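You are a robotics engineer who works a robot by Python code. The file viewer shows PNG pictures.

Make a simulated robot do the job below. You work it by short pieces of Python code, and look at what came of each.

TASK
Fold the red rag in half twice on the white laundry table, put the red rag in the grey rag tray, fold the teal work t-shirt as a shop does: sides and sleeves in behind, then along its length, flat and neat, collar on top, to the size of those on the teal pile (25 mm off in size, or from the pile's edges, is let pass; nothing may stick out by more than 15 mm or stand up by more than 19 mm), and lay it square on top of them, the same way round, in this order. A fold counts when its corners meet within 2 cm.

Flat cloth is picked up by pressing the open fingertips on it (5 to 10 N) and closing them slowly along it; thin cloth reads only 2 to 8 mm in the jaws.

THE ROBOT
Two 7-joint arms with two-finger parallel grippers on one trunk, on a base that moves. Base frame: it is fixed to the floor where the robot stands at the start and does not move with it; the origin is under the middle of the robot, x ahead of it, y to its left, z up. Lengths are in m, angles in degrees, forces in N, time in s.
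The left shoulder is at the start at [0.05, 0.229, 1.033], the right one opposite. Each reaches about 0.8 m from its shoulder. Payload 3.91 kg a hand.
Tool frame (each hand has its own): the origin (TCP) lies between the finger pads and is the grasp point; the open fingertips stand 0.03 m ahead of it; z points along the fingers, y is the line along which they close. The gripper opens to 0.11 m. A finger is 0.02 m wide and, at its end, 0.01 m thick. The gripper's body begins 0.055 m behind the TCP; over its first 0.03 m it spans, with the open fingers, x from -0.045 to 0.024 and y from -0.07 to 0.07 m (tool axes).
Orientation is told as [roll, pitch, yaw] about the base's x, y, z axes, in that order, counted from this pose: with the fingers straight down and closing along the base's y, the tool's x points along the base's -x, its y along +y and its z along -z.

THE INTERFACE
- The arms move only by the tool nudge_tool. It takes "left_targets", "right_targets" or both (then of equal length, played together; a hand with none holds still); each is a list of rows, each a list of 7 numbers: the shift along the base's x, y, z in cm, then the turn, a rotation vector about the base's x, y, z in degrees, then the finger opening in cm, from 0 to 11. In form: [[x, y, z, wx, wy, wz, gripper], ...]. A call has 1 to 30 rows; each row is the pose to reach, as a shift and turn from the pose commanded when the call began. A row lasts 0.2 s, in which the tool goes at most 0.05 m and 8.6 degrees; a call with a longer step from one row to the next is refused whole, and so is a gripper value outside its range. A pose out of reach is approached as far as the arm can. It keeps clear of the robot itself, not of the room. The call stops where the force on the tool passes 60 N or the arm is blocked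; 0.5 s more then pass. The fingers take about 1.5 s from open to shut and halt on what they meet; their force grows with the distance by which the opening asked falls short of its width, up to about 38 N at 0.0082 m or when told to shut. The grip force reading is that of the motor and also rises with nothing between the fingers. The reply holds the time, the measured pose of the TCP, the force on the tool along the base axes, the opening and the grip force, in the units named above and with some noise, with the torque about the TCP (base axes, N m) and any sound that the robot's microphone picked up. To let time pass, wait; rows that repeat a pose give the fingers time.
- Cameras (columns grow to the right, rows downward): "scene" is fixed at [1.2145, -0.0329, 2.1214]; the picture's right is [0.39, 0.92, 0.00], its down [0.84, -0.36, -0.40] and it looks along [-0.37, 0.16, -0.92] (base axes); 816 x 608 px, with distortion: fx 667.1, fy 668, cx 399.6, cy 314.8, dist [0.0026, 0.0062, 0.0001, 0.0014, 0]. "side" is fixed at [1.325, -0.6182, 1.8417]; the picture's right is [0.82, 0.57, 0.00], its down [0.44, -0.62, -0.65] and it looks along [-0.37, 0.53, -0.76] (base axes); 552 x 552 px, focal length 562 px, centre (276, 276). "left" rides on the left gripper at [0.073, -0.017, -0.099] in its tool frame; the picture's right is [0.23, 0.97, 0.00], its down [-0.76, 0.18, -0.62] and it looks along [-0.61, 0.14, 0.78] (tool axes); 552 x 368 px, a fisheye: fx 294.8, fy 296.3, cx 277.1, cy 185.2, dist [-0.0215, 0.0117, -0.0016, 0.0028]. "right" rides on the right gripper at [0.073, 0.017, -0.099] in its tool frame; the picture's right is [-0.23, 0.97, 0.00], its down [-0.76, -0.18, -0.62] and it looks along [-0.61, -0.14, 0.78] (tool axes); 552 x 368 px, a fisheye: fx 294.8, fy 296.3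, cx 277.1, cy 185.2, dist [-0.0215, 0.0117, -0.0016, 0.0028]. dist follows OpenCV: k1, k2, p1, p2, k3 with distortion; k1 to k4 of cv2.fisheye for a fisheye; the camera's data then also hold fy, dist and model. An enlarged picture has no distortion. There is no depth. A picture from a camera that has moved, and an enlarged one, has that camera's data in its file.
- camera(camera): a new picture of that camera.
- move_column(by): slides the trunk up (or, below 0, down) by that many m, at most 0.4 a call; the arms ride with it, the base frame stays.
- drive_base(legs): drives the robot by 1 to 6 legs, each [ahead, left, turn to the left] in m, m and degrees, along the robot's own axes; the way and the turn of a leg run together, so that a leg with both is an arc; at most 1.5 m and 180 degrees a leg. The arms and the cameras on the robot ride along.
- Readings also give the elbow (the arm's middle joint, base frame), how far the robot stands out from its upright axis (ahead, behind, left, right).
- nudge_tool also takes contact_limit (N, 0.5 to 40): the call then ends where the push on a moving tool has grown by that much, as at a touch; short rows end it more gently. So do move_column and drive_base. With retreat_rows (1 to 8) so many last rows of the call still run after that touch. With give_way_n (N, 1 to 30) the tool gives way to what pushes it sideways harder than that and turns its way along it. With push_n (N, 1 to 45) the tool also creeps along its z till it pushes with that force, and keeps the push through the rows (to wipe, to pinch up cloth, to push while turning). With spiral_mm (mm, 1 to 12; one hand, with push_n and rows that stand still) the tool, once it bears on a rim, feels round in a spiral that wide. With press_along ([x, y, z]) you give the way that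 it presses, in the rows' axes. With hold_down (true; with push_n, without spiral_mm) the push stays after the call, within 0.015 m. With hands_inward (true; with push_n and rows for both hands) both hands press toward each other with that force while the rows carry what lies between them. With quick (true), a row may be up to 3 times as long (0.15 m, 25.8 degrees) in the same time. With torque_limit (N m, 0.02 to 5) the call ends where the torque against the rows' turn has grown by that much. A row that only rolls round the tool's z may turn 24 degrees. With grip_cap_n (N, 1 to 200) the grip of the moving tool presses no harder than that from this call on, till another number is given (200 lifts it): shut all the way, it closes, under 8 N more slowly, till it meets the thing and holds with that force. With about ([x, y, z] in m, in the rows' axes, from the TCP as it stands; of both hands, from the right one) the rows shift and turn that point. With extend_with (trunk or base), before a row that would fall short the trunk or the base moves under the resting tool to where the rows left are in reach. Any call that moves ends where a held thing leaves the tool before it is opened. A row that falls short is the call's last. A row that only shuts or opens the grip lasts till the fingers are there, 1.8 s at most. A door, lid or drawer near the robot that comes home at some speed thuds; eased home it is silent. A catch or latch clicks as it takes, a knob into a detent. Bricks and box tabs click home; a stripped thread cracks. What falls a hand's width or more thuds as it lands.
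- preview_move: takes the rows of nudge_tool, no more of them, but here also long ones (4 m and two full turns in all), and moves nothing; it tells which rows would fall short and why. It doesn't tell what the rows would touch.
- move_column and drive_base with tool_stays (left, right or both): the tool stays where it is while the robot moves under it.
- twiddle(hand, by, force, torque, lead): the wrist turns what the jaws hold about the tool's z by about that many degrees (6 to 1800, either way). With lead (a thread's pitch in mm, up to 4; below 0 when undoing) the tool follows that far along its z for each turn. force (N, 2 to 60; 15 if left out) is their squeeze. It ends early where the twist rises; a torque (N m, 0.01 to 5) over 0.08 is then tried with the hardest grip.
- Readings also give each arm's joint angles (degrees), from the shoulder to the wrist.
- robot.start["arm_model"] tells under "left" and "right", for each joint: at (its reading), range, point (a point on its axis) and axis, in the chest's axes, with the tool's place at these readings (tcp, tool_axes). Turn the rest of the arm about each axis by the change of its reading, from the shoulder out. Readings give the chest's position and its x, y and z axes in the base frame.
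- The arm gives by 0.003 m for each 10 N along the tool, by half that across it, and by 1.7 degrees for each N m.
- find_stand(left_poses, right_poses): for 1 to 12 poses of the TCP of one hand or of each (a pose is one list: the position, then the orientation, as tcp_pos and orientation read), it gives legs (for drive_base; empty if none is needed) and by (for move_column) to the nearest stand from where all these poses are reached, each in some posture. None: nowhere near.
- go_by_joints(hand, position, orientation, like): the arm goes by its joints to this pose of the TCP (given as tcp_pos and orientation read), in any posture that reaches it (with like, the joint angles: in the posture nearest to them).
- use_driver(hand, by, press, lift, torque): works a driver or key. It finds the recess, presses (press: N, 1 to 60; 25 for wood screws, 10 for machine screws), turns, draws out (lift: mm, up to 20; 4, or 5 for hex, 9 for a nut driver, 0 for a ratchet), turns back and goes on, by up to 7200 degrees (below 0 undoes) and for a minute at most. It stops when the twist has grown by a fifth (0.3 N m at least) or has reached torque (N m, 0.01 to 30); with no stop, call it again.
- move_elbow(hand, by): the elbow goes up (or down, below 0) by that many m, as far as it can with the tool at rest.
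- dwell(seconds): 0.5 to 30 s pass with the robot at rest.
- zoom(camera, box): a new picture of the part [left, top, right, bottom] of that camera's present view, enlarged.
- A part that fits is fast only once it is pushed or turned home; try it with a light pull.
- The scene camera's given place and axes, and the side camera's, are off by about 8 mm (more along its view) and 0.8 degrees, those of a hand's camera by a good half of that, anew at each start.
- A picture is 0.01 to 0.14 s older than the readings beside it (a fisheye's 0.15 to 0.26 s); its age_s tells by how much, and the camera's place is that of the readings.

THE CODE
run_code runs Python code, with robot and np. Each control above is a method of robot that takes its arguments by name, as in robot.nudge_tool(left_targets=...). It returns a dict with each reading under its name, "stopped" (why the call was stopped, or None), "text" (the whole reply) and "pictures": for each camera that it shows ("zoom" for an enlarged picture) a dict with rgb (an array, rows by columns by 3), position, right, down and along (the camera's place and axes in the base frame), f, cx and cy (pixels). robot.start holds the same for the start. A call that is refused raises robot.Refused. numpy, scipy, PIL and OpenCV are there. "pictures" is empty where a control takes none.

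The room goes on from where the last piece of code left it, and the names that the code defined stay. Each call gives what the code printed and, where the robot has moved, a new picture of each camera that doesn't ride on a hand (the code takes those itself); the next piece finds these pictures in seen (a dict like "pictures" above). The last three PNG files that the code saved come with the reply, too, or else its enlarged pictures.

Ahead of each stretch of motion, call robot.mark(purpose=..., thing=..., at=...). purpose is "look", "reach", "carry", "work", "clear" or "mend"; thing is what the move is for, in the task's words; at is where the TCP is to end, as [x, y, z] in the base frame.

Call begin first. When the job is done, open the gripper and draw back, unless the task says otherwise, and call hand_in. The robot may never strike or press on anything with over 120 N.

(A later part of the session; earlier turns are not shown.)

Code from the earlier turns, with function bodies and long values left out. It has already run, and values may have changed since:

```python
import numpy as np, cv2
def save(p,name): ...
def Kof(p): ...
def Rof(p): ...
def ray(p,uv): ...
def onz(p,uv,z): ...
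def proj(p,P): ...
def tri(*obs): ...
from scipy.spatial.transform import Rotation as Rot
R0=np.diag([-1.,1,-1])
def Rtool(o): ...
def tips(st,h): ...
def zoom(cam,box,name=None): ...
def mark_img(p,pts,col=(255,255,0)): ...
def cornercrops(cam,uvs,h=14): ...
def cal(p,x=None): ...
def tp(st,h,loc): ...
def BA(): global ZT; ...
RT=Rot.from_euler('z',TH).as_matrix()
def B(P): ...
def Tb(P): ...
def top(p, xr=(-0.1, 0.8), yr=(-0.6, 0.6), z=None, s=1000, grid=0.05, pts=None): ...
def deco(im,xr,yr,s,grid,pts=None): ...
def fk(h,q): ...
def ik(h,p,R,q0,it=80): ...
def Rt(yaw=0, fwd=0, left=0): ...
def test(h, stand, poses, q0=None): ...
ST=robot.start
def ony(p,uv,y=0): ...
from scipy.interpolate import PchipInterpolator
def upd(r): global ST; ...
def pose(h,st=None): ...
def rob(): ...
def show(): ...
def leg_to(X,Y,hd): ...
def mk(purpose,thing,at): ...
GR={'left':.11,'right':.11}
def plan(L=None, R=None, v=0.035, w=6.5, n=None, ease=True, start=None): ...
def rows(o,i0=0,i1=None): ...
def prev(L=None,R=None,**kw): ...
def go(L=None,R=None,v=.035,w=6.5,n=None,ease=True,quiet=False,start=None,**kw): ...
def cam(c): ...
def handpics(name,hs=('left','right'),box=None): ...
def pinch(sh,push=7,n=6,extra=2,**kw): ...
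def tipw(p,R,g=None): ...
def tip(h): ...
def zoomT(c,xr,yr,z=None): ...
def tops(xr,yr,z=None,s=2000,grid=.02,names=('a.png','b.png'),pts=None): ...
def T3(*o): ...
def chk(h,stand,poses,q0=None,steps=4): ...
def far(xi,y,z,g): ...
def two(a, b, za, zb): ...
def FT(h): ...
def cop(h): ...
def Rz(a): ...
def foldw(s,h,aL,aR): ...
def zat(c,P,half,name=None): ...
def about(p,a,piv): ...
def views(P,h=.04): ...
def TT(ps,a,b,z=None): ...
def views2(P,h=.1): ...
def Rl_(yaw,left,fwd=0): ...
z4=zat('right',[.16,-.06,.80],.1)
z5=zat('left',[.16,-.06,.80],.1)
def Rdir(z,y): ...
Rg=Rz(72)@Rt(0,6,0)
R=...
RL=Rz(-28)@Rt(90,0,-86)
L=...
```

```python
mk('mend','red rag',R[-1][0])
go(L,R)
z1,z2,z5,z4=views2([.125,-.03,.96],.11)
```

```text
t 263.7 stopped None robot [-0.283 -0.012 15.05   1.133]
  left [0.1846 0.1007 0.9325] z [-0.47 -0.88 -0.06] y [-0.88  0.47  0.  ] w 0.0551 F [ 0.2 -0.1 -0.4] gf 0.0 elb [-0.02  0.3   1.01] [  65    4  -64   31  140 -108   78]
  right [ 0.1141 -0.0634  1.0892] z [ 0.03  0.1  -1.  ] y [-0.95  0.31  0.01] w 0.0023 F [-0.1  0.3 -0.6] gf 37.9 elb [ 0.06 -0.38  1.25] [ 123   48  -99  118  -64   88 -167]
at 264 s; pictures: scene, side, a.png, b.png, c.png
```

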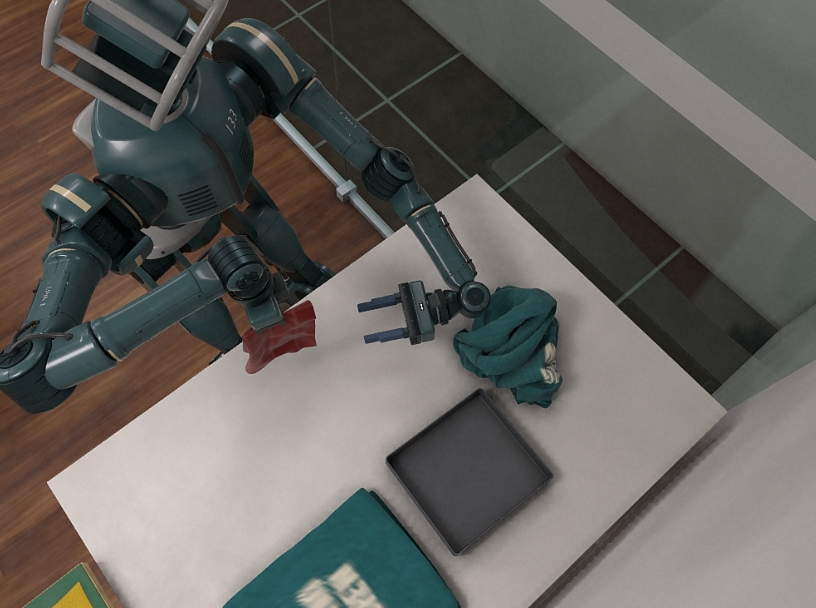

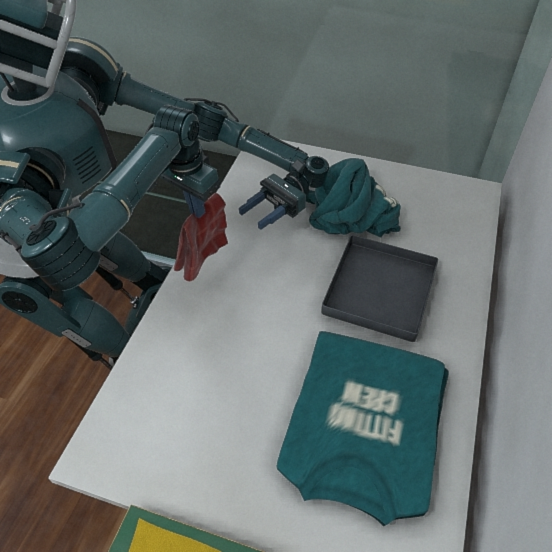

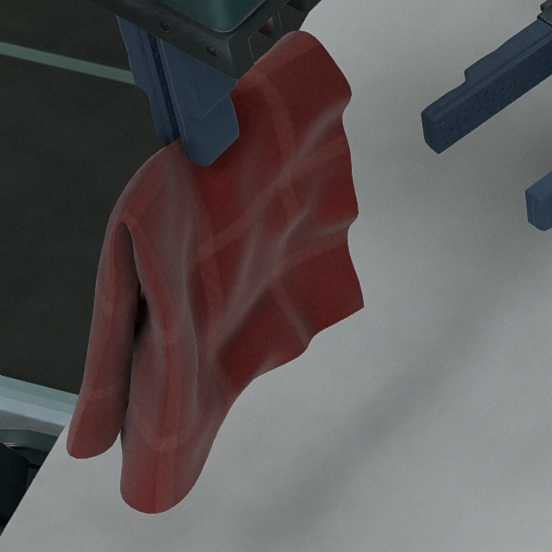

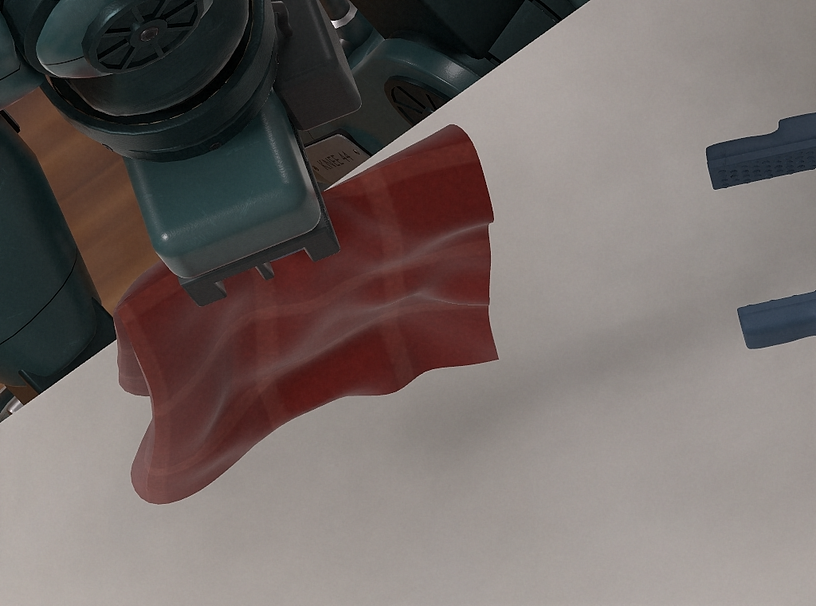

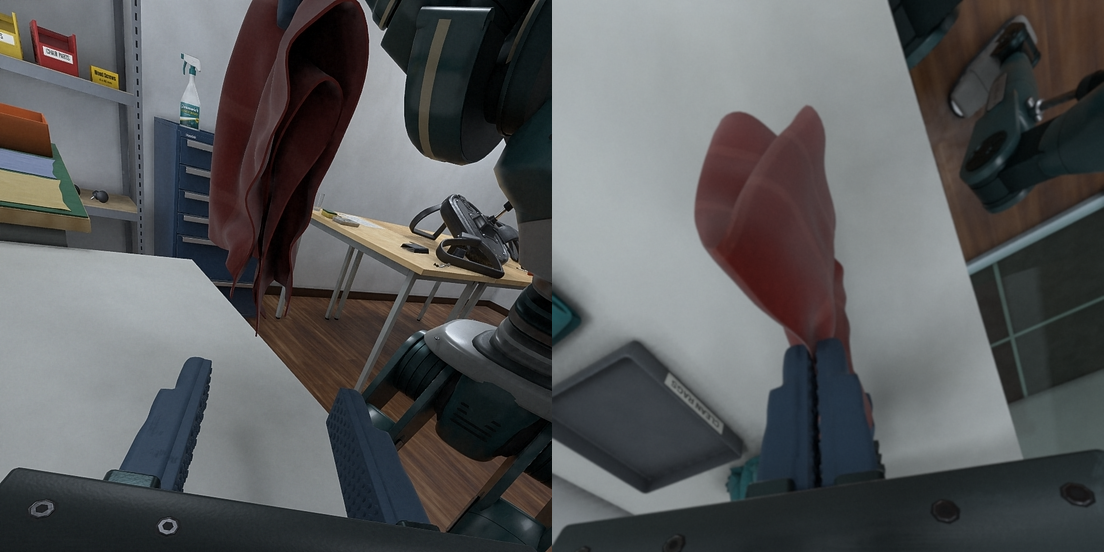

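```python
Pc,e=T3((z1,(364,307)),(z2,(499,358)));print(Pc,e)
z7=zat('left',Pc+[-.005,0,.01],.04);save(z7['rgb'],'a.png')
z8=zat('right',Pc+[-.005,0,.02],.05);save(z8['rgb'],'b.png')
print(proj(cal(z7),B([Pc])),proj(cal(z5),B([Pc])))
```

```text
[ 0.1541 -0.0139  0.9356] [0.0003 0.0003]
[260.1402 348.7239] [234.337  297.6565]
at 264 s; pictures: a.png, b.png
```

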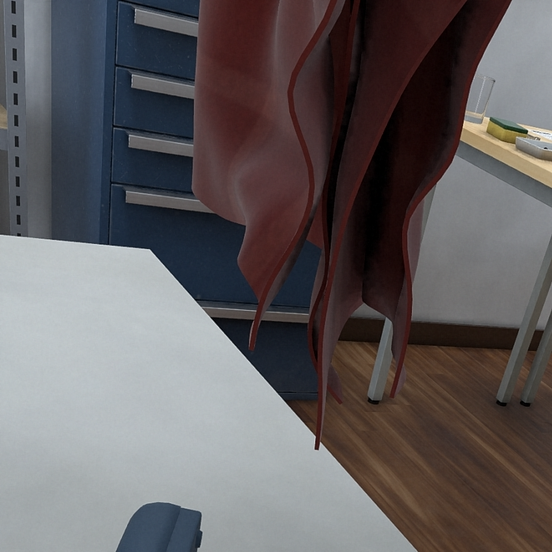

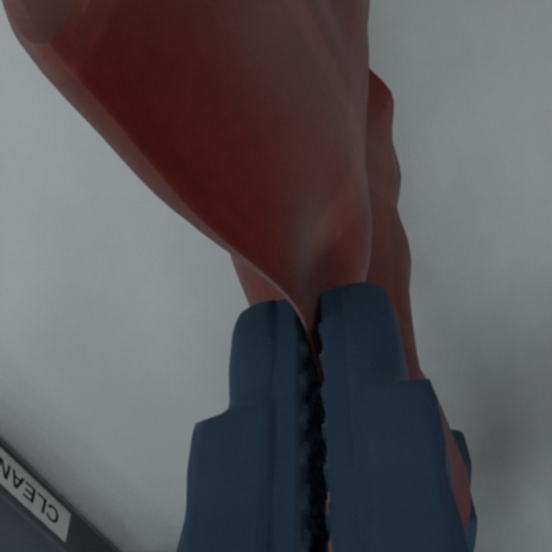

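```python
L=[tipw([.157,.03,.926],RL,.05)]
mk('mend','red rag',L[-1][0])
go(L,None,v=.02)
z9=zat('left',Pc+[-.008,0,.0],.035);save(z9['rgb'],'a.png')
z10=zat('left',Pc+[-.01,-.01,.05],.1);save(z10['rgb'],'b.png')
```

```text
t 265.0 stopped None robot [-0.283 -0.012 15.05   1.133]
  left [0.1708 0.0564 0.9276] z [-0.47 -0.88 -0.07] y [-0.88  0.47  0.  ] w 0.0492 F [ 0.   0.  -0.4] gf 0.1 elb [-0.03  0.3   0.99] [ 62   5 -67  42 141 -99  81]
  right [ 0.1143 -0.0634  1.089 ] z [ 0.03  0.09 -1.  ] y [-0.95  0.31  0.01] w 0.0023 F [-0.3  0.5 -0.8] gf 38.3 elb [ 0.06 -0.38  1.25] [ 123   48 -100  118  -64   88 -167]
at 265 s; pictures: scene, side, a.png, b.png
```

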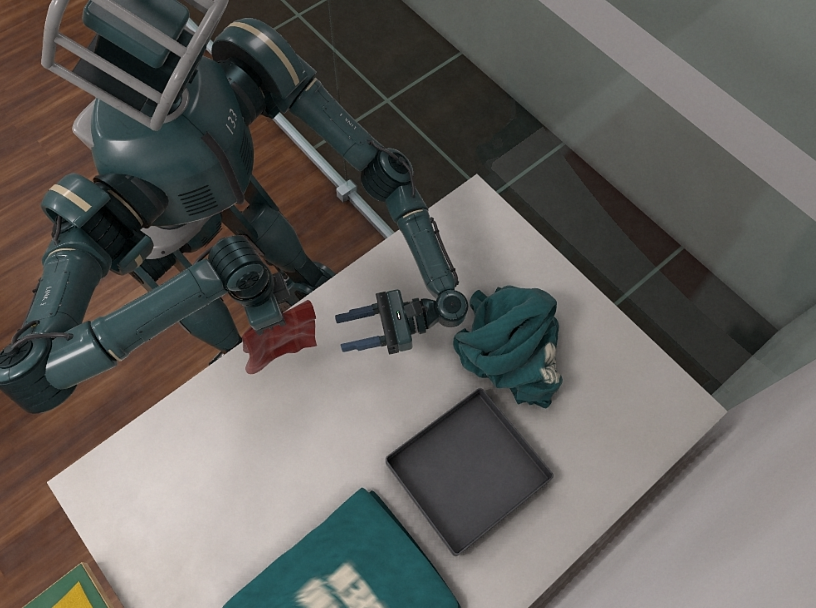

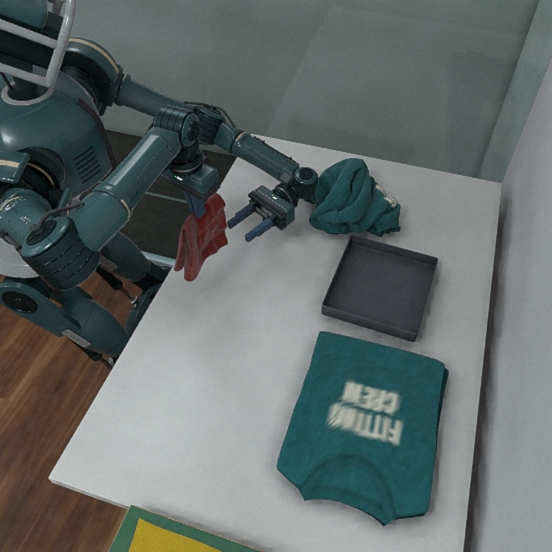

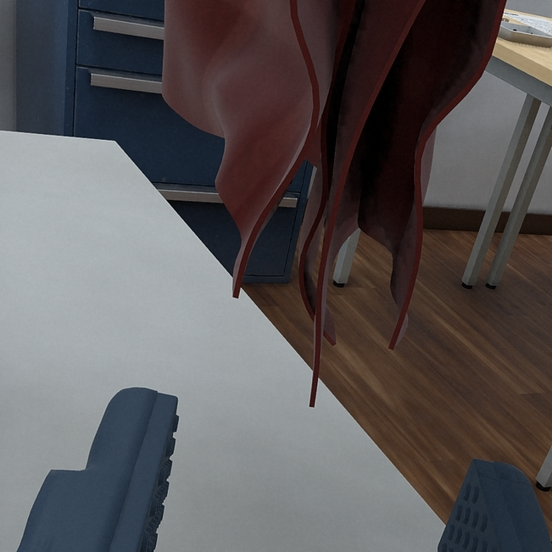

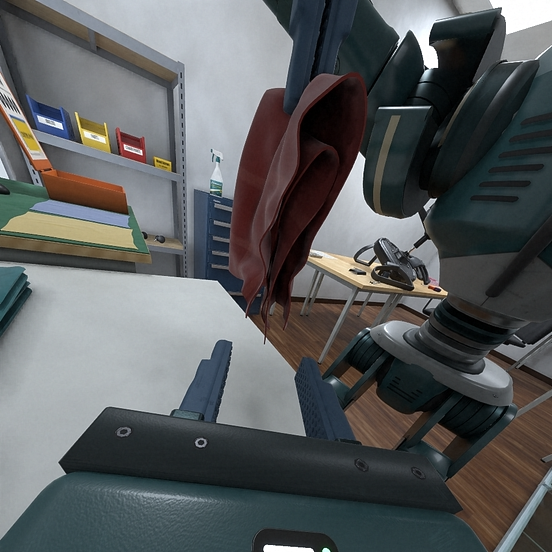

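```python
C4={}
for n,a,b in (('outR',(251,349),(235,297)),('inL',(317,449),(312,406)),('inR',(340,402),(333,344)),('outL',(392,396),(391,348))):
    C4[n]=T3((z7,a),(z9,b));print(n,C4[n])
print(T3((z9,(235,297)),(z1,(364,307)),(z2,(499,358))))
q=cal(z9)
for n,b in (('outR',(235,297)),('inL',(312,406)),('inR',(333,344)),('outL',(391,348))):
    o,d=ray(q,b) if isinstance(ray(q,b),tuple) else (q['position'],ray(q,b))
    print(n,[Tb(o+d*s).round(3) for s in (.18,.19,.2,.21,.22)])
```

```text
outR (array([ 0.1551, -0.0163,  0.9345]), array([0.0002, 0.0002]))
inL (array([ 0.1349, -0.0093,  0.9119]), array([0.0004, 0.0004]))
inR (array([ 0.1152, -0.0357,  0.9124]), array([0.0001, 0.0001]))
outL (array([ 0.1157, -0.0111,  0.9255]), array([0.0007, 0.0007]))
(array([ 0.1548, -0.0143,  0.9359]), array([0.0012, 0.0003, 0.0009]))
outR [array([[ 0.158, -0.011,  0.937]]), array([[ 0.153, -0.019,  0.933]]), array([[ 0.149, -0.028,  0.929]]), array([[ 0.145, -0.036,  0.925]]), array([[ 0.141, -0.044,  0.921]])]
inL [array([[0.145, 0.005, 0.922]]), array([[ 0.14 , -0.002,  0.917]]), array([[ 0.135, -0.009,  0.912]]), array([[ 0.13 , -0.016,  0.907]]), array([[ 0.125, -0.024,  0.902]])]
inR [array([[0.141, 0.001, 0.933]]), array([[ 0.135, -0.006,  0.929]]), array([[ 0.13 , -0.014,  0.925]]), array([[ 0.125, -0.021,  0.921]]), array([[ 0.12 , -0.029,  0.916]])]
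outL [array([[0.131, 0.007, 0.936]]), array([[ 0.125, -0.   ,  0.931]]), array([[ 0.119, -0.007,  0.927]]), array([[ 0.114, -0.014,  0.923]]), array([[ 0.108, -0.021,  0.919]])]
at 265 s; pictures: none, as the robot has not moved
```

```python
print('inR bulge',T3((z7,(311,320)),(z9,(302,270))))
nn=np.array([.95,-.31,0]);nn/=np.linalg.norm(nn);cc=np.array([-nn[1],nn[0],0]);up=np.array([0,0,1.])
for k,v in C4.items(): print(k,round(v[0]@nn,4),round(v[0]@cc,4),v[0][2])
dz=.08
zf=-cc*np.cos(np.radians(22))+up*np.sin(np.radians(22))
RG=Rdir(zf,nn);print(RG)
g=nn*.1205+cc*.0155+up*(.934+dz)
R_now=pose('left')[1]
from scipy.spatial.transform import Slerp
def via(Ra,Rb,ang,s):
    # roll about the finger axis by ang*s while the finger axis swings from Ra's to Rb's
    Rm=Rb@Rz(-ang);return Slerp([0,1],Rot.from_matrix([Ra,Rm]))(s).as_matrix()@Rz(ang*s)
for ang in (180,-180): print(ang,via(R_now,RG,ang,.5)[:,0].round(2))
```

```text
inR bulge (array([ 0.1484, -0.0033,  0.9467]), array([0.0005, 0.0005]))
outR 0.1525 0.0326 0.9345
inL 0.1311 0.033 0.9119
inR 0.1206 0.0018 0.9124
outL 0.1134 0.0253 0.9255
[[-0.1162  0.9507 -0.2876]
 [-0.3561 -0.3102 -0.8814]
 [-0.9272 -0.      0.3746]]
180 [-0.92  0.39 -0.01]
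-180 [ 0.92 -0.39  0.01]
at 265 s; pictures: none, as the robot has not moved
```

```python
g=nn*.1205+cc*.015+up*(.930+dz)
t0=tip('left');sb=g-zf*.035
L=[tipw(t0+(sb-t0)*s+cc*.012*np.sin(np.pi*s),via(R_now,RG,180,s),.05-.017*s) for s in (.25,.5,.75,.97)]
L[-1]=tipw(sb,RG,.033)
tr=tip('right');Rr_=pose('right')[1]
R=[tipw(tr+up*dz*s,Rr_,0) for s in (.3,.6,.9,1)]
# rotation vectors near 180 deg: split in two parts
r=prev(L[:2],R[:2],w=8)
print(chk('left',rob(),[x[:2] for x in L]+[tipw(g,RG)[:2]]))
print(chk('right',rob(),[x[:2] for x in R]))
print(Rot.from_matrix(RG@R_now.T).as_rotvec(degrees=True),[Rot.from_matrix(x[1]@R_now.T).as_rotvec(degrees=True).round() for x in L])
```

```text
14 rows; every row is in reach
(np.float64(0.00012363233883831972), np.float64(16.745954627024872), array([ 34.4021,  -2.7534, -31.2162,  70.2269, 127.3317, -87.8548, -78.7324]), array([[-0.0417,  0.3057,  0.9729],
       [-0.0593,  0.3027,  0.9468],
       [-0.0795,  0.2873,  0.9185],
       [-0.1015,  0.2598,  0.8926],
       [-0.1055,  0.247 ,  0.8879]]))
(np.float64(0.0001850336241026649), np.float64(4.525302822665651), array([ 123.9668,   44.2266,  -87.669 ,  108.6341,  -58.6233,  100.3127, -167.4747]), array([[ 0.0642, -0.3749,  1.2556],
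       [ 0.0647, -0.371 ,  1.2595],
       [ 0.0652, -0.366 ,  1.2643],
       [ 0.0655, -0.364 ,  1.2659]]))
[ 68.7363 162.2807 -27.8051] [array([-26., -38.,   2.]), array([-48., -78.,   8.]), array([ -64., -120.,   17.]), array([ 69., 162., -28.])]
at 265 s; pictures: scene, side
```

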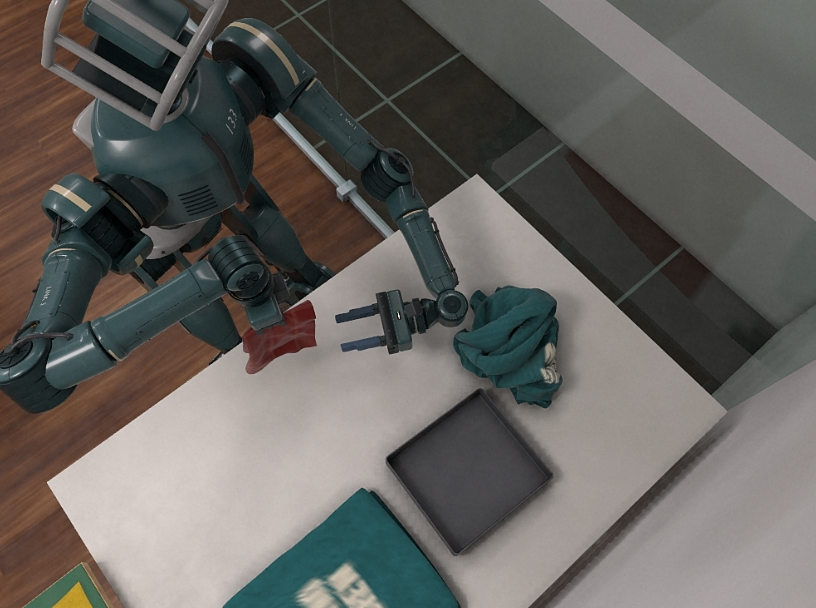

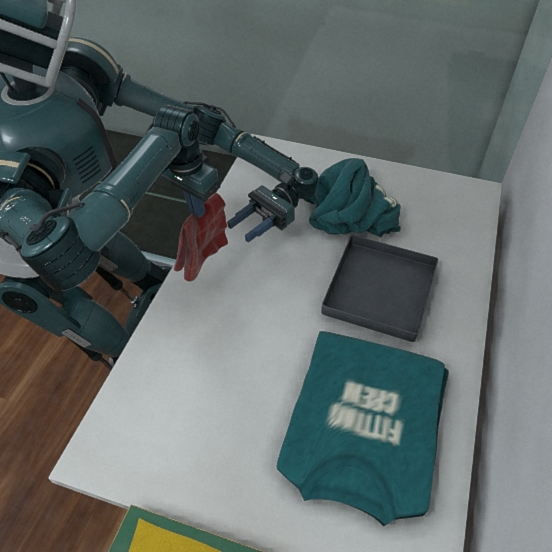

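```python
def plan(L=None,R=None,v=.035,w=6.5,n=None,ease=True,start=None):
    H={h:x for h,x in (('left',L),('right',R)) if x is not None};K={}
    for h,ws in H.items():
        p0,r0=pose(h) if start is None else start[h];ks=[np.r_[p0,0,0,0,GR[h]]];rp=r0
        for p,r,g in ws:
            r=rp if r is None else r;rp=r
            rv=Rot.from_matrix(r@r0.T).as_rotvec();a=np.linalg.norm(rv)
            if a>1e-6:
                alt=rv*(1-2*np.pi/a)
                if np.linalg.norm(alt-ks[-1][3:6])<np.linalg.norm(rv-ks[-1][3:6]): rv=alt
            ks.append(np.r_[ks[-1][:3] if p is None else p,rv,ks[-1][6] if g is None else g])
        K[h]=np.array(ks)
    seg=np.max([np.maximum.reduce([np.linalg.norm(np.diff(k[:,:3],axis=0),axis=1)/v,np.degrees(np.linalg.norm(np.diff(k[:,3:6],axis=0),axis=1))/w,np.abs(np.diff(k[:,6]))/.014,np.full(len(k)-1,.2)]) for k in K.values()],axis=0)
    t=np.r_[0,np.cumsum(seg)];N=n or max(1,int(np.ceil(t[-1]*(1.15 if ease else 1))))
    while True:
        u=np.linspace(0,1,N+1)
        if ease and N>3:
            g=np.linspace(0,1,400);e=min(.4,2.5/N);sp=np.clip(np.minimum(g,1-g)/e,0,1)*.8+.2;c=np.cumsum(sp);c=(c-c[0])/(c[-1]-c[0]);u=np.interp(u,g,c)
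        out={h:(PchipInterpolator(t,k)(u*t[-1])) for h,k in K.items()}
        lim=max(v*1.25,.048) if v>.048 else .048;wl=max(w*1.25,8.3) if w>8.3 else 8.3
        if all(np.linalg.norm(np.diff(o[:,:3],axis=0),axis=1).max()<lim and np.degrees(np.linalg.norm(np.diff(o[:,3:6],axis=0),axis=1)).max()<wl for o in out.values()): break
        N+=1
    return out
mk('mend','red rag',sb)
tr0=tip('right')
r=upd(robot.move_column(by=.08));show()
sh=tip('right')-tr0;print(sh)
g=nn*.1205+cc*.015+up*.930+sh;sb=g-zf*.035
t0=tip('left');R_now=pose('left')[1]
L=[tipw(t0+(sb-t0)*s+cc*.012*np.sin(np.pi*s),via(R_now,RG,180,s),.05-.017*s) for s in (.25,.5,.75,1)]
r=prev(L,None,w=8)
if 'every row' in r['text']:
    go(L,None,w=8)
    z1,z2,z5,z4=views2(g+[0,0,.01],.06)
```

```text
t 266.6 stopped None robot [-0.283 -0.012 15.05   1.212]
  left [0.1706 0.0567 1.0072] z [-0.47 -0.88 -0.07] y [-0.88  0.47  0.  ] w 0.0492 F [ 0.2  0.2 -0.3] gf 0.0 elb [-0.03  0.3   1.07] [ 62   5 -67  42 142 -98  81]
  right [ 0.1142 -0.063   1.1683] z [ 0.03  0.09 -1.  ] y [-0.95  0.31  0.01] w 0.0023 F [-0.4  0.2 -0.6] gf 38.6 elb [ 0.06 -0.38  1.33] [ 124   47 -100  118  -64   87 -167]
[-0.      0.0003  0.0793]
27 rows; left hand would fall short: row 27 (row 27: joint 5, 6, 7 at its end (1 is at the shoulder); short by 0.002 m and 74.0 degrees; another posture of the arm reaches the last pose; with extend_with the robot looks for a place from which the rows are in reach)
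at 267 s; pictures: scene, side
```

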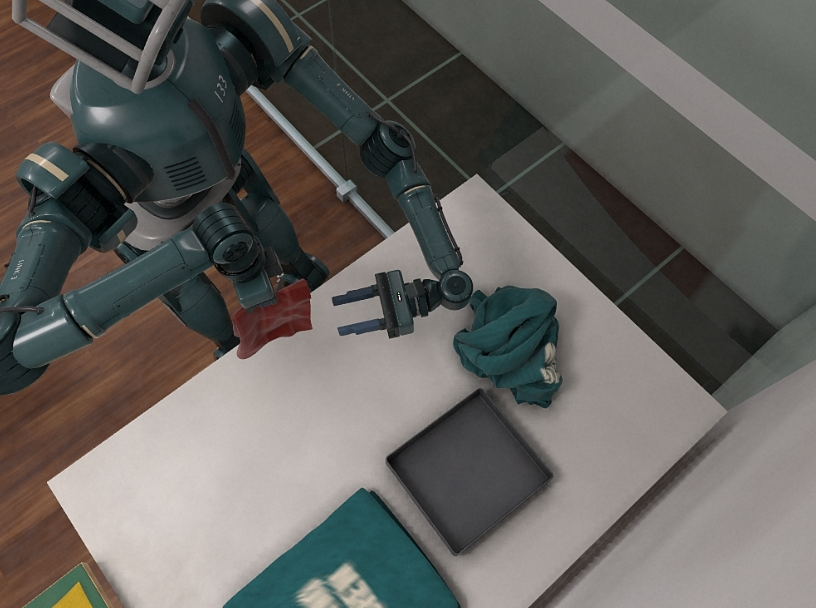

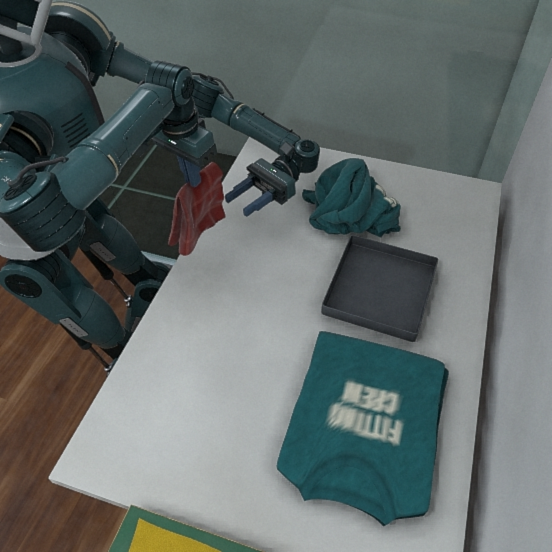

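```python
def rows(o,i0=0,i1=None):
    i1=len(o)-1 if i1 is None else i1;r0=Rot.from_rotvec(o[i0,3:6]);out=[];pv=np.zeros(3)
    for k in o[i0+1:i1+1]:
        rv=(Rot.from_rotvec(k[3:6])*r0.inv()).as_rotvec();a=np.linalg.norm(rv)
        if a>1e-6:
            alt=rv*(1-2*np.pi/a)
            if np.linalg.norm(alt-pv)<np.linalg.norm(rv-pv): rv=alt
        pv=rv
        out.append([float(x) for x in np.r_[RT@(k[:3]-o[i0,:3])*100,RT@np.degrees(rv),np.clip(k[6]*100,0,11)]])
    return out
r=prev(L,None,w=8)
if 'every row' in r['text']:
    go(L,None,w=8)
    z1,z2,z5,z4=views2(g+[0,0,.01],.06)
```

```text
27 rows; every row is in reach
t 273.3 stopped None robot [-0.283 -0.012 15.05   1.213]
  left [0.1376 0.0347 0.9859] z [-0.29 -0.88  0.37] y [ 0.95 -0.31  0.01] w 0.0343 F [-0.  -0.1 -0.6] gf 0.2 elb [-0.1   0.25  0.97] [ 36  -2 -34  50 129 -99 -95]
  right [ 0.1138 -0.063   1.1688] z [ 0.03  0.09 -1.  ] y [-0.95  0.31  0.01] w 0.0023 F [-0.1  0.3 -0.4] gf 38.3 elb [ 0.06 -0.38  1.34] [ 124   47 -100  118  -64   87 -167]
at 273 s; pictures: scene, side, a.png, b.png, c.png
```

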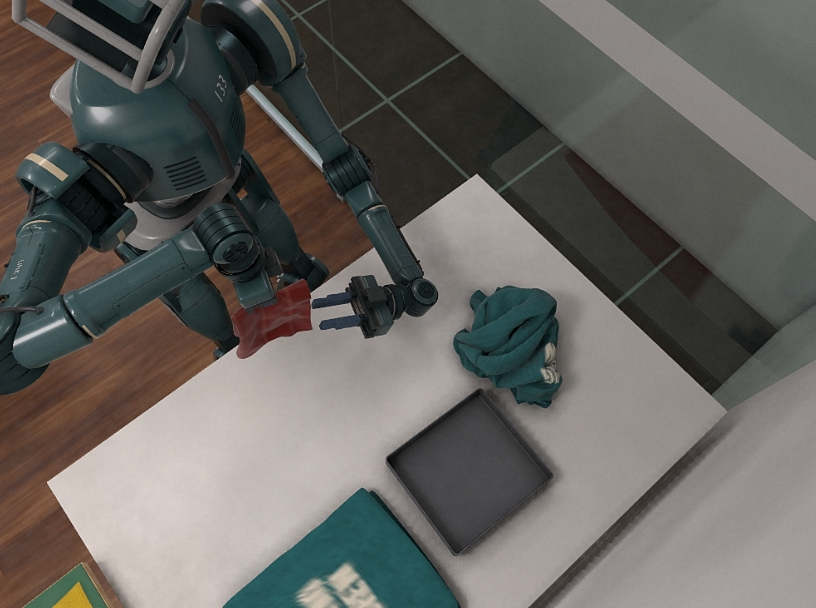

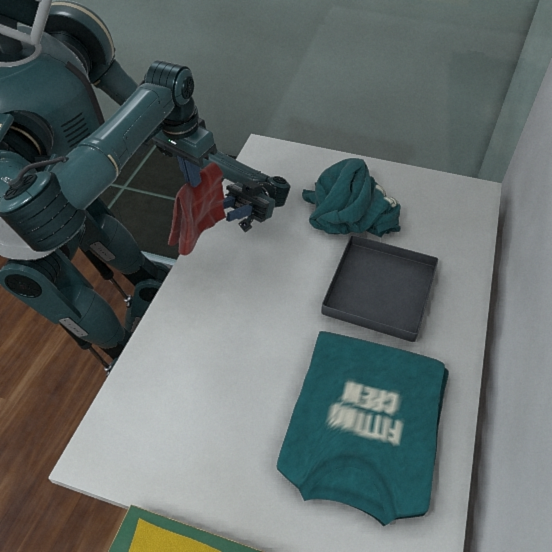

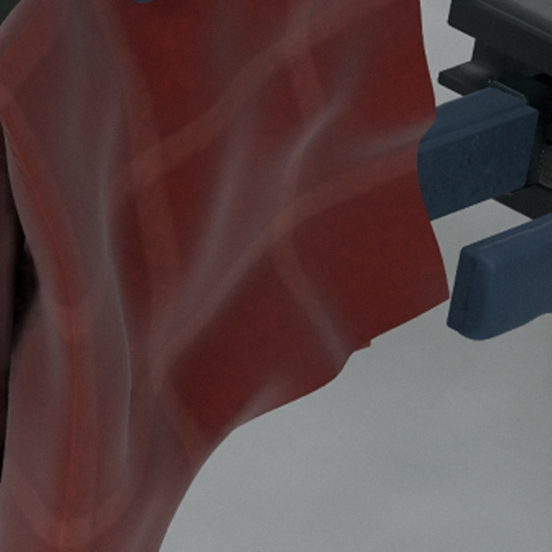

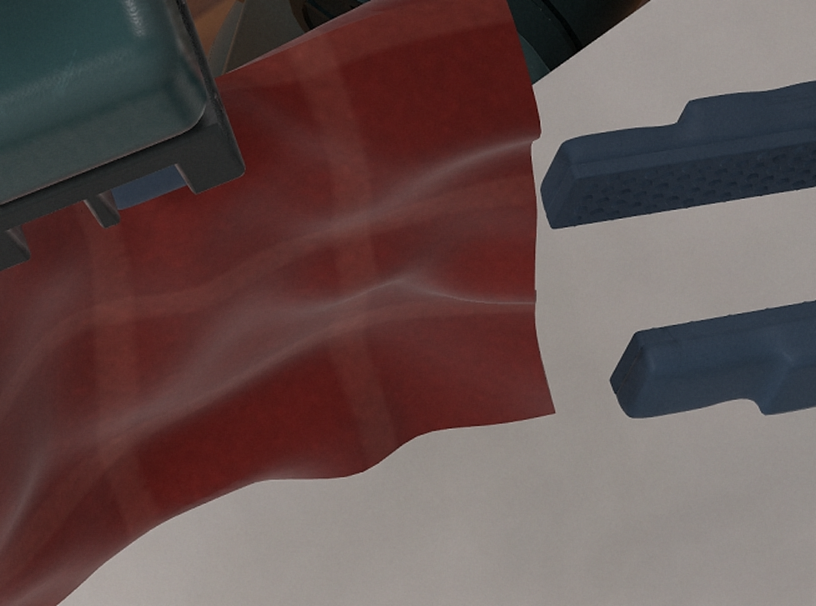

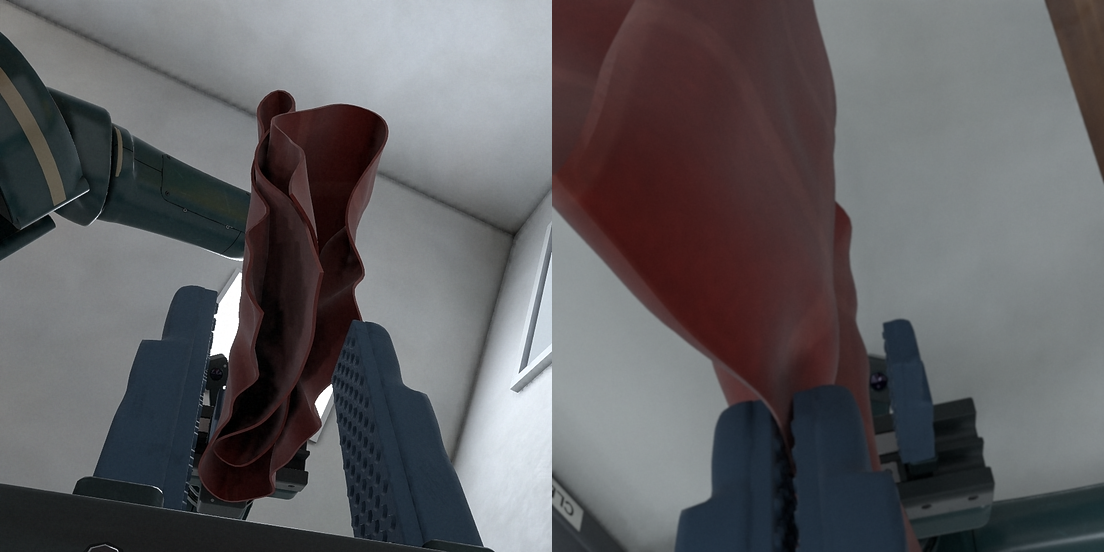

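```python
z11=zat('left',g+[0,0,.0],.03);save(z11['rgb'],'a.png')
def shifted(p,sh):
    q=dict(p);q['position']=np.array(p['position'])+RT@sh;return q
z9s=shifted(z9,sh)
for n,a,b in (('outR',(355,287),(235,297)),('inL',(322,272),(312,406)),('inR',(290,188),(333,344)),('outL',(262,312),(391,348))):
    P_,e=T3((z5,a),(z9s,b));print(n,P_,e,round(P_@nn,4),round(P_@cc,4))
print(g,g@nn,g@cc)
```

```text
outR [ 0.1444 -0.0316  1.0065] [0.0023 0.0023] 0.1471 0.0148
inL [ 0.1322 -0.012   0.9893] [0.0002 0.0002] 0.1294 0.0296
inR [ 0.1116 -0.0393  0.9895] [0.0006 0.0006] 0.1183 -0.0027
outL [ 0.1204 -0.0052  1.0077] [0.0003 0.0003] 0.1161 0.0324
[ 0.1192 -0.0228  1.0093] 0.12039466333578107 0.015298168051895614
at 273 s; pictures: a.png
```

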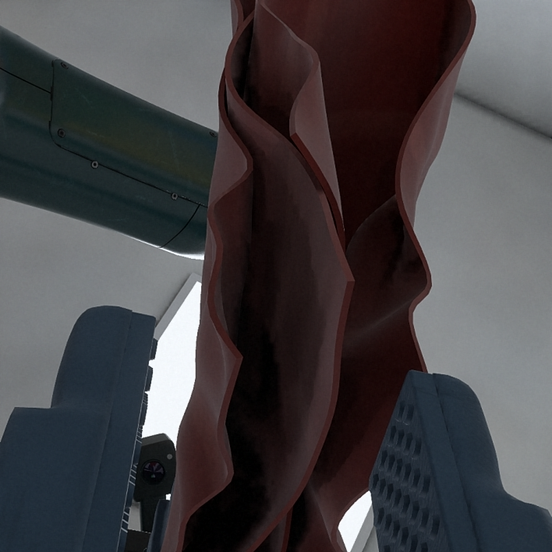

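```python
g=nn*.121+cc*.0195+up*1.0085
mk('mend','red rag',g)
go([tipw(g,RG,.033)],None,v=.012,quiet=True)
z12=zat('left',g+[0,0,.0],.03)
go([tipw(g-nn*.001,RG,0)],None,n=4)
z11=zat('left',g+[0,0,.0],.03);save(np.hstack([z12['rgb'],z11['rgb']]),'a.png')
z1=zat('side',g,.07);save(z1['rgb'],'b.png')
```

```text
t 275.4 stopped None robot [-0.283 -0.012 15.05   1.213]
  left [0.1285 0.0078 0.9967] z [-0.29 -0.88  0.37] y [ 0.95 -0.31 -0.  ] w 0.002 F [ 0.2 -0.1 -0.8] gf 38.1 elb [-0.11  0.25  0.96] [ 34  -3 -34  56 128 -95 -92]
  right [ 0.114  -0.063   1.1689] z [ 0.03  0.09 -1.  ] y [-0.95  0.31  0.01] w 0.0023 F [-0.2  0.5 -0.7] gf 37.7 elb [ 0.06 -0.38  1.34] [ 124   47 -100  118  -64   87 -167]
at 276 s; pictures: scene, side, a.png, b.png
```

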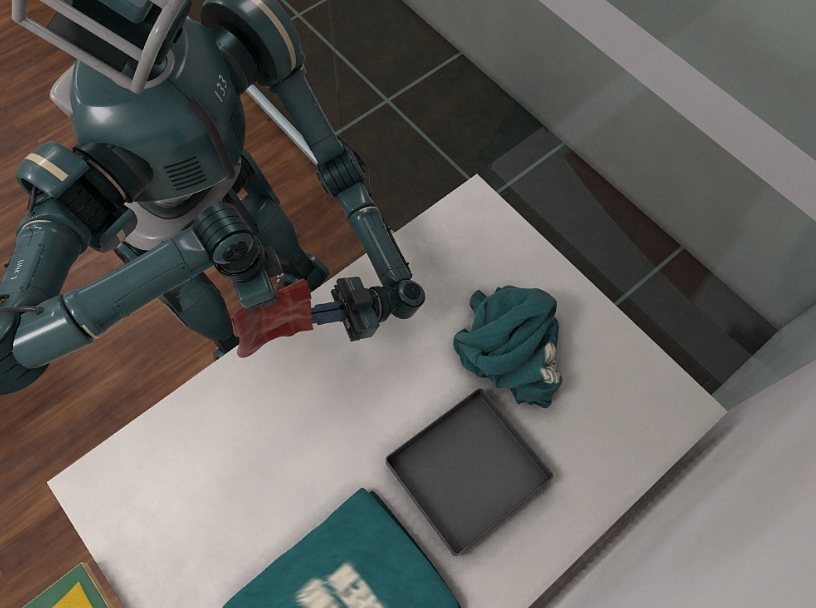

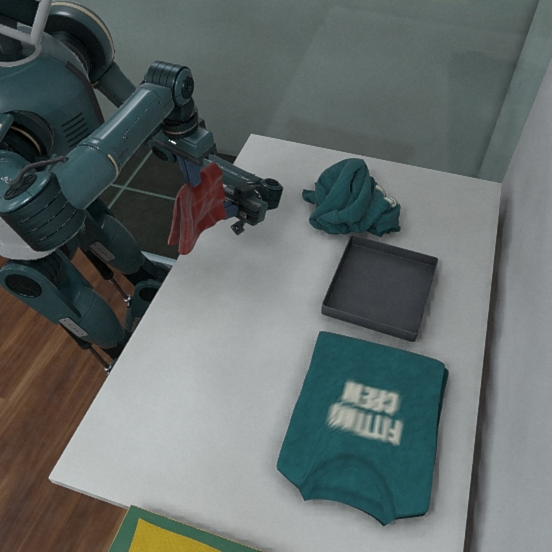

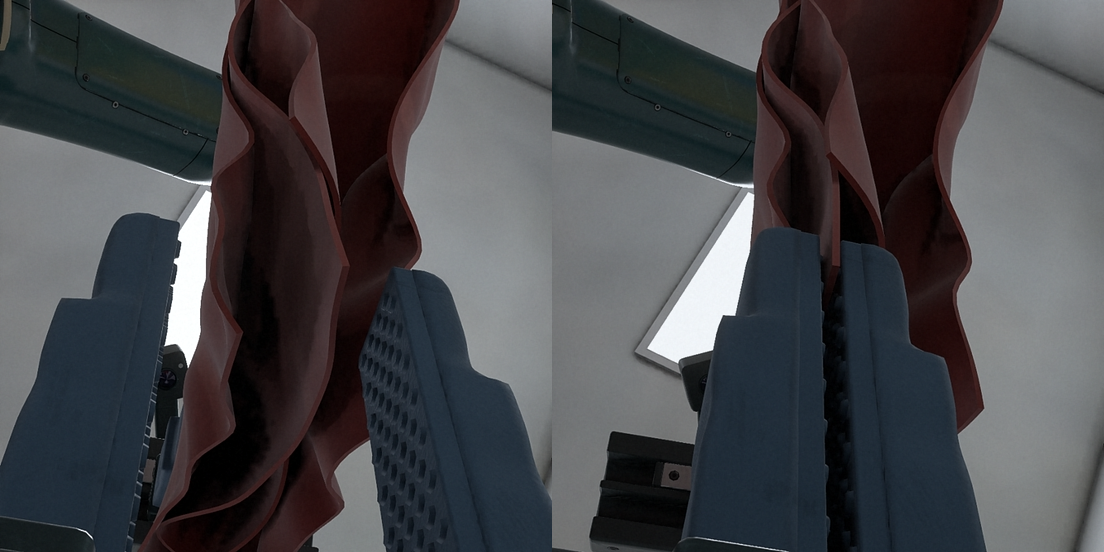

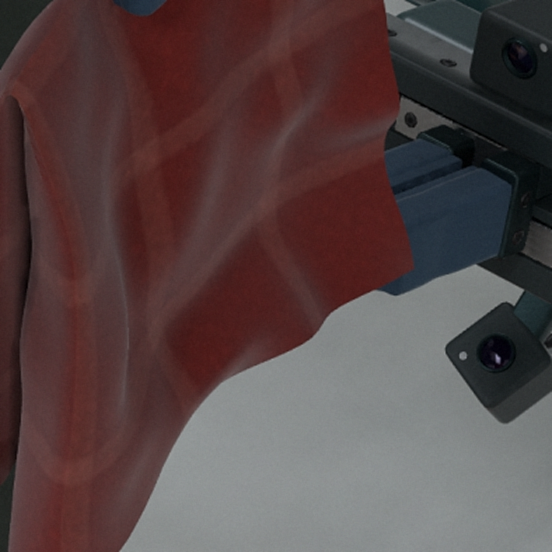

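```python
def Rax(a,deg): return Rot.from_rotvec(np.array(a,float)/np.linalg.norm(a)*np.radians(deg)).as_matrix()
Lg=tip('left');RGn=pose('left')[1];Rr_=pose('right')[1];Cg=tip('right');v=Cg-Lg;print(v,np.linalg.norm(v))
L1=[];R1=[]
for s in (.35,.7,1):
    lg=Lg+(np.array([.06,.02,1.13])-Lg)*s;Q=Rax(cc,70*s)
    L1.append(tipw(lg,Q@RGn,0));R1.append(tipw(lg+Q@v*(1-.07*s),Rz(-4*s)@Rr_,0))
print([x[0].round(3) for x in R1])
lg=np.array([.06,.02,1.13]);rg=R1[-1][0]+Rr_[:,2]*.03
L2=[tipw(lg+[0,.005,.008],Rax(cc,80)@RGn,0),tipw(lg+[.015,.03,.02],Rz(5)@Rax(cc,110)@RGn,0),tipw([.10,.08,1.16],Rz(12)@Rax(cc,150)@RGn,0),tipw([.12,.10,1.165],Rt(90,0,-52),0)]
R2=[tipw(rg+[0,0,.002],Rz(-5)@Rr_,.014),tipw(rg+[0,-.04,.02],Rt(40,0,14),.025),tipw([.15,-.12,1.14],Rt(-25,0,40),.035),tipw([.125,-.09,1.09],Rt(-90,0,68),.04)]
r=prev(L1+L2,R1+R2,w=8)
print(chk('left',rob(),[x[:2] for x in L1+L2]))
print(chk('right',rob(),[x[:2] for x in R1+R2]))
```

```text
[-0.0051 -0.0414  0.1312] 0.13768567638985646
[array([ 0.143, -0.065,  1.194]), array([ 0.159, -0.062,  1.199]), array([ 0.159, -0.055,  1.195])]
38 rows; every row is in reach
(np.float64(0.00017009406053592534), np.float64(25.29367377123323), array([ 85.425 ,  38.1138, -67.9714,  99.0306, 125.3457, -71.328 , 135.3542]), array([[-0.1565,  0.2825,  0.9416],
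       [-0.1794,  0.3368,  0.9484],
       [-0.1778,  0.3913,  0.9801],
       [-0.1706,  0.4111,  0.9998],
       [-0.1563,  0.4574,  1.0643],
       [-0.1322,  0.4733,  1.1279],
       [-0.094 ,  0.4594,  1.2005]]))
(np.float64(0.00025638789972905863), np.float64(3.0), array([ 135.4551,   90.0978, -144.    ,  126.0861,  -31.3888,   40.1936,  -73.7828]), array([[ 0.0828, -0.367 ,  1.3029],
       [ 0.0918, -0.3575,  1.291 ],
       [ 0.0856, -0.3567,  1.3107],
       [ 0.0807, -0.3577,  1.3219],
       [-0.0135, -0.391 ,  1.4156],
       [-0.0453, -0.4896,  1.2951],
       [-0.0764, -0.5141,  1.21  ]]))
at 276 s; pictures: scene, side
```

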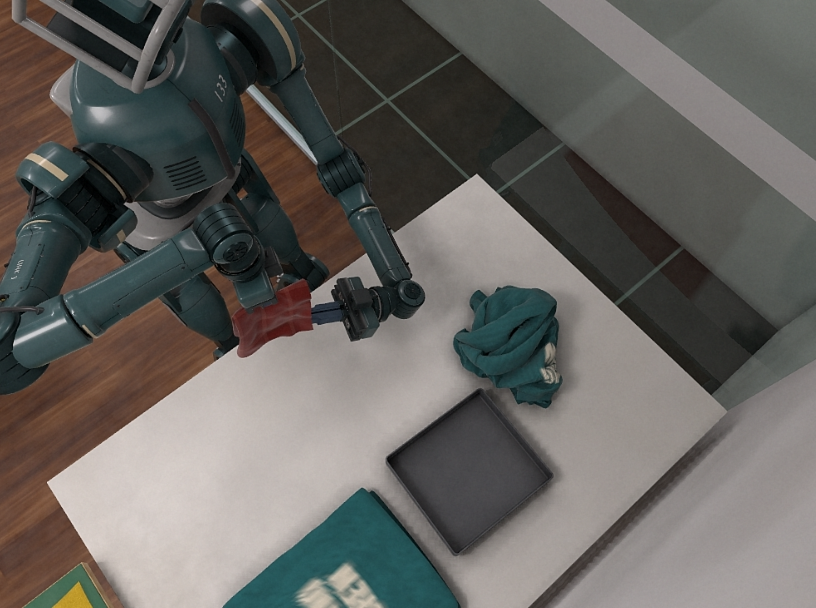

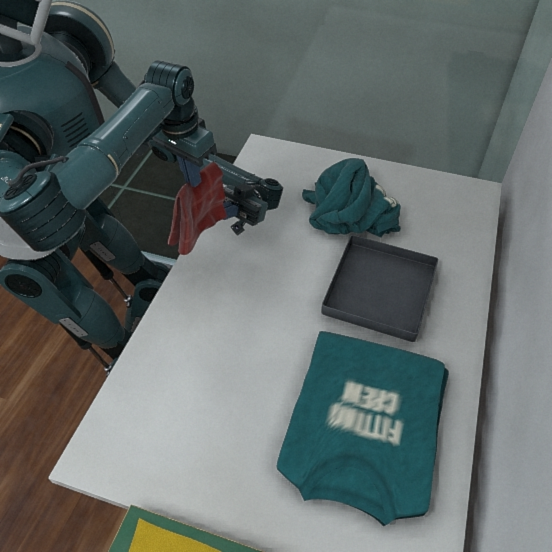

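```python
L2[2]=tipw([.10,.06,1.16],Rz(12)@Rax(cc,150)@RGn,0);L2[3]=tipw([.12,.07,1.165],Rt(90,0,-52),0)
R2[2]=tipw([.15,-.14,1.14],Rt(-25,0,40),.035);R2[3]=tipw([.125,-.13,1.09],Rt(-90,0,68),.04)
mk('mend','red rag',L1[-1][0])
go(L1,R1,w=8)
z1=zat('side',[.11,-.02,1.1],.13);save(z1['rgb'],'a.png')
if ST['left_width']>.001:
    mk('mend','red rag',R2[-1][0])
    go(L2,R2,w=8)
    z1,z2,z5,z4=views2([.12,0,1.06],.15)
```

```text
t 278.5 stopped None robot [-0.283 -0.012 15.05   1.214]
  left [0.0577 0.05   1.1266] z [ 0.05 -0.99  0.12] y [ 0.33 -0.1  -0.94] w 0.002 F [ 0.1 -0.  -0.3] gf 37.7 elb [-0.17  0.41  0.99] [ 33  31 -43 116 126 -48   7]
  right [ 0.1586 -0.0555  1.1947] z [ 0.04  0.1  -0.99] y [-0.93  0.38  0.  ] w 0.0023 F [-0.1  0.3 -0.4] gf 37.9 elb [ 0.07 -0.36  1.34] [ 123   44  -99  107  -64   91 -170]
t 284.8 stopped None robot [-0.283 -0.012 15.05   1.213]
  left [0.121  0.0929 1.183 ] z [ 0.   -0.79 -0.61] y [-1. -0.  0.] w 0.002 F [ 0.2  0.  -0.7] gf 37.9 elb [-0.08  0.45  1.22] [ 91  36 -76 100 128 -64 136]
  right [ 0.1246 -0.1574  1.1013] z [-0.    0.93 -0.37] y [ 1.   -0.   -0.01] w 0.0393 F [-0.3  0.8 -0.3] gf 0.0 elb [-0.11 -0.52  1.2 ] [ 108   97 -115  124  -31   49  -76]
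at 287 s; pictures: scene, side, a.png, b.png, c.png
```

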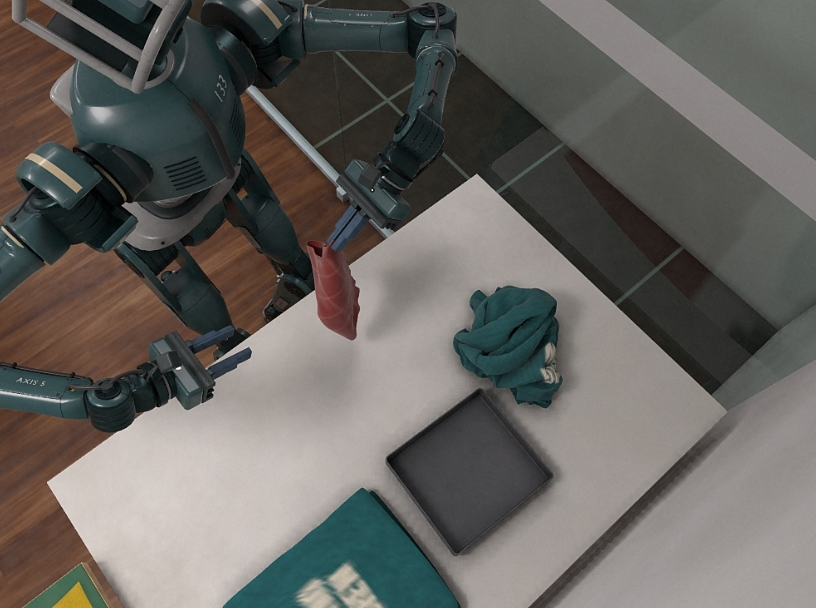

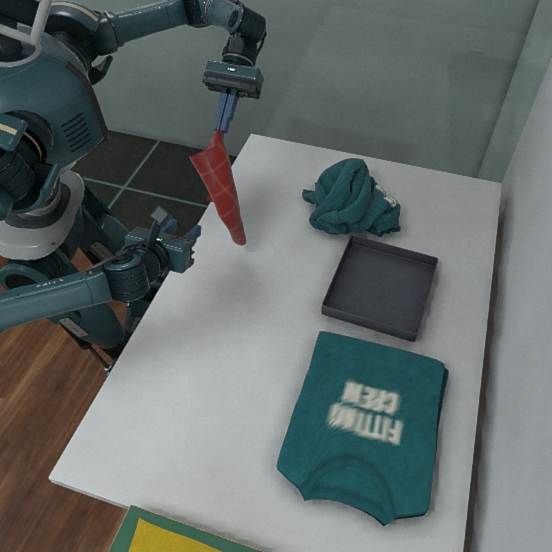

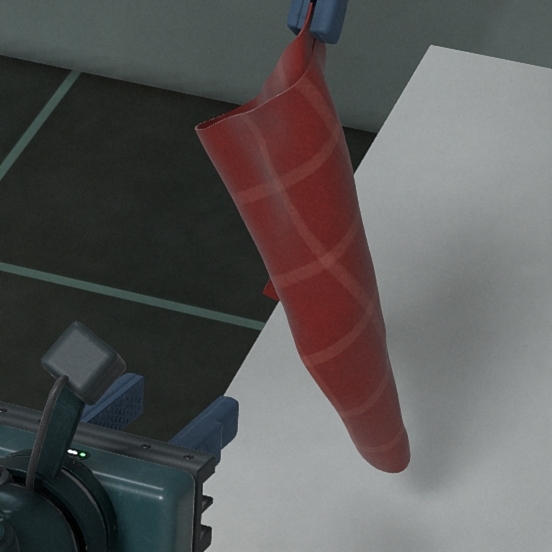

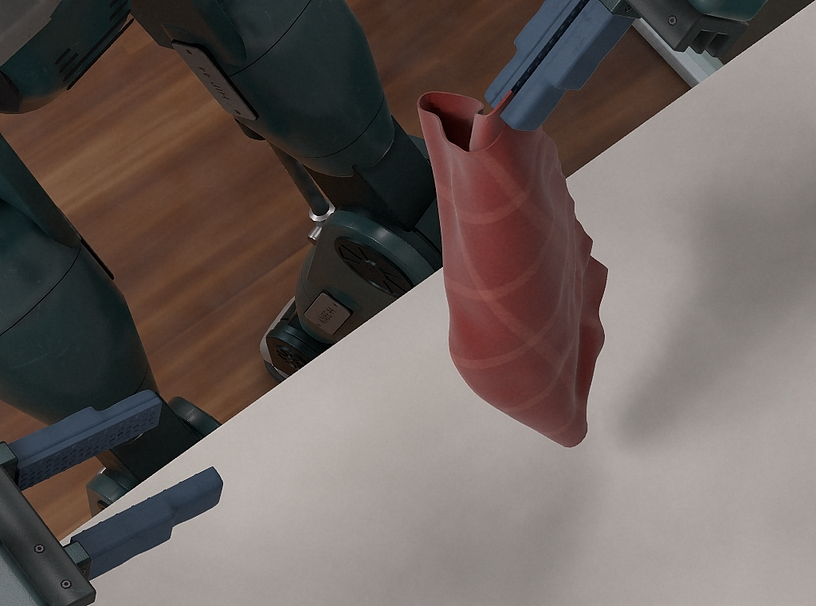

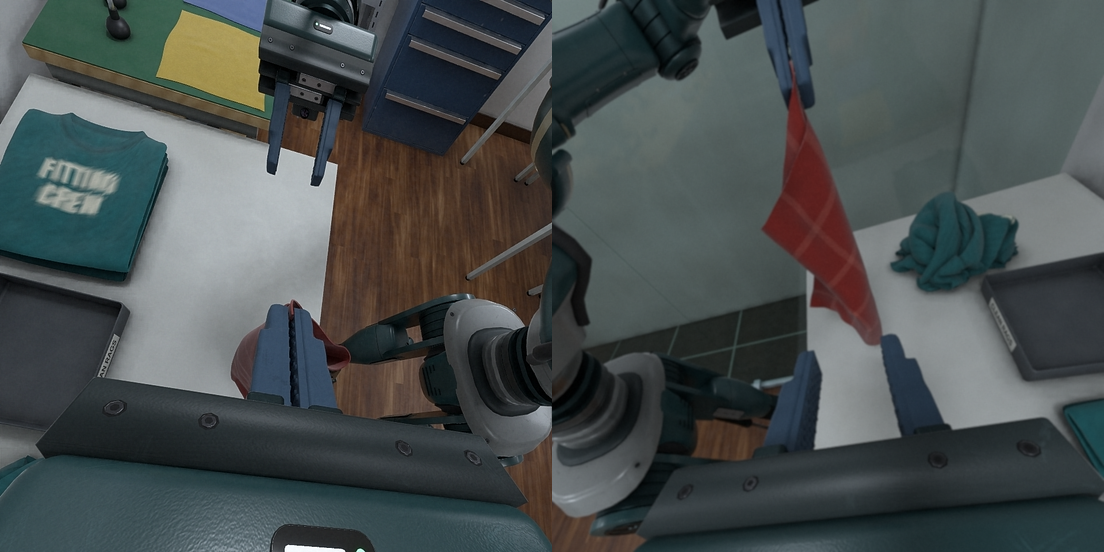

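```python
Pc,e=T3((z1,(197,128)),(z2,(420,98)),(z4,(763-552,230)));print(Pc,e)
za=zat('side',Pc+[.015,0,0],.05);zb=zat('scene',Pc+[.015,0,0],.05);zc=zat('right',Pc+[.015,0,0],.06)
save(za['rgb'],'a.png');save(zb['rgb'],'b.png');save(zc['rgb'],'c.png')
```

```text
[0.048  0.0665 1.0895] [0.0017 0.001  0.0013]
at 288 s; pictures: a.png, b.png, c.png
```

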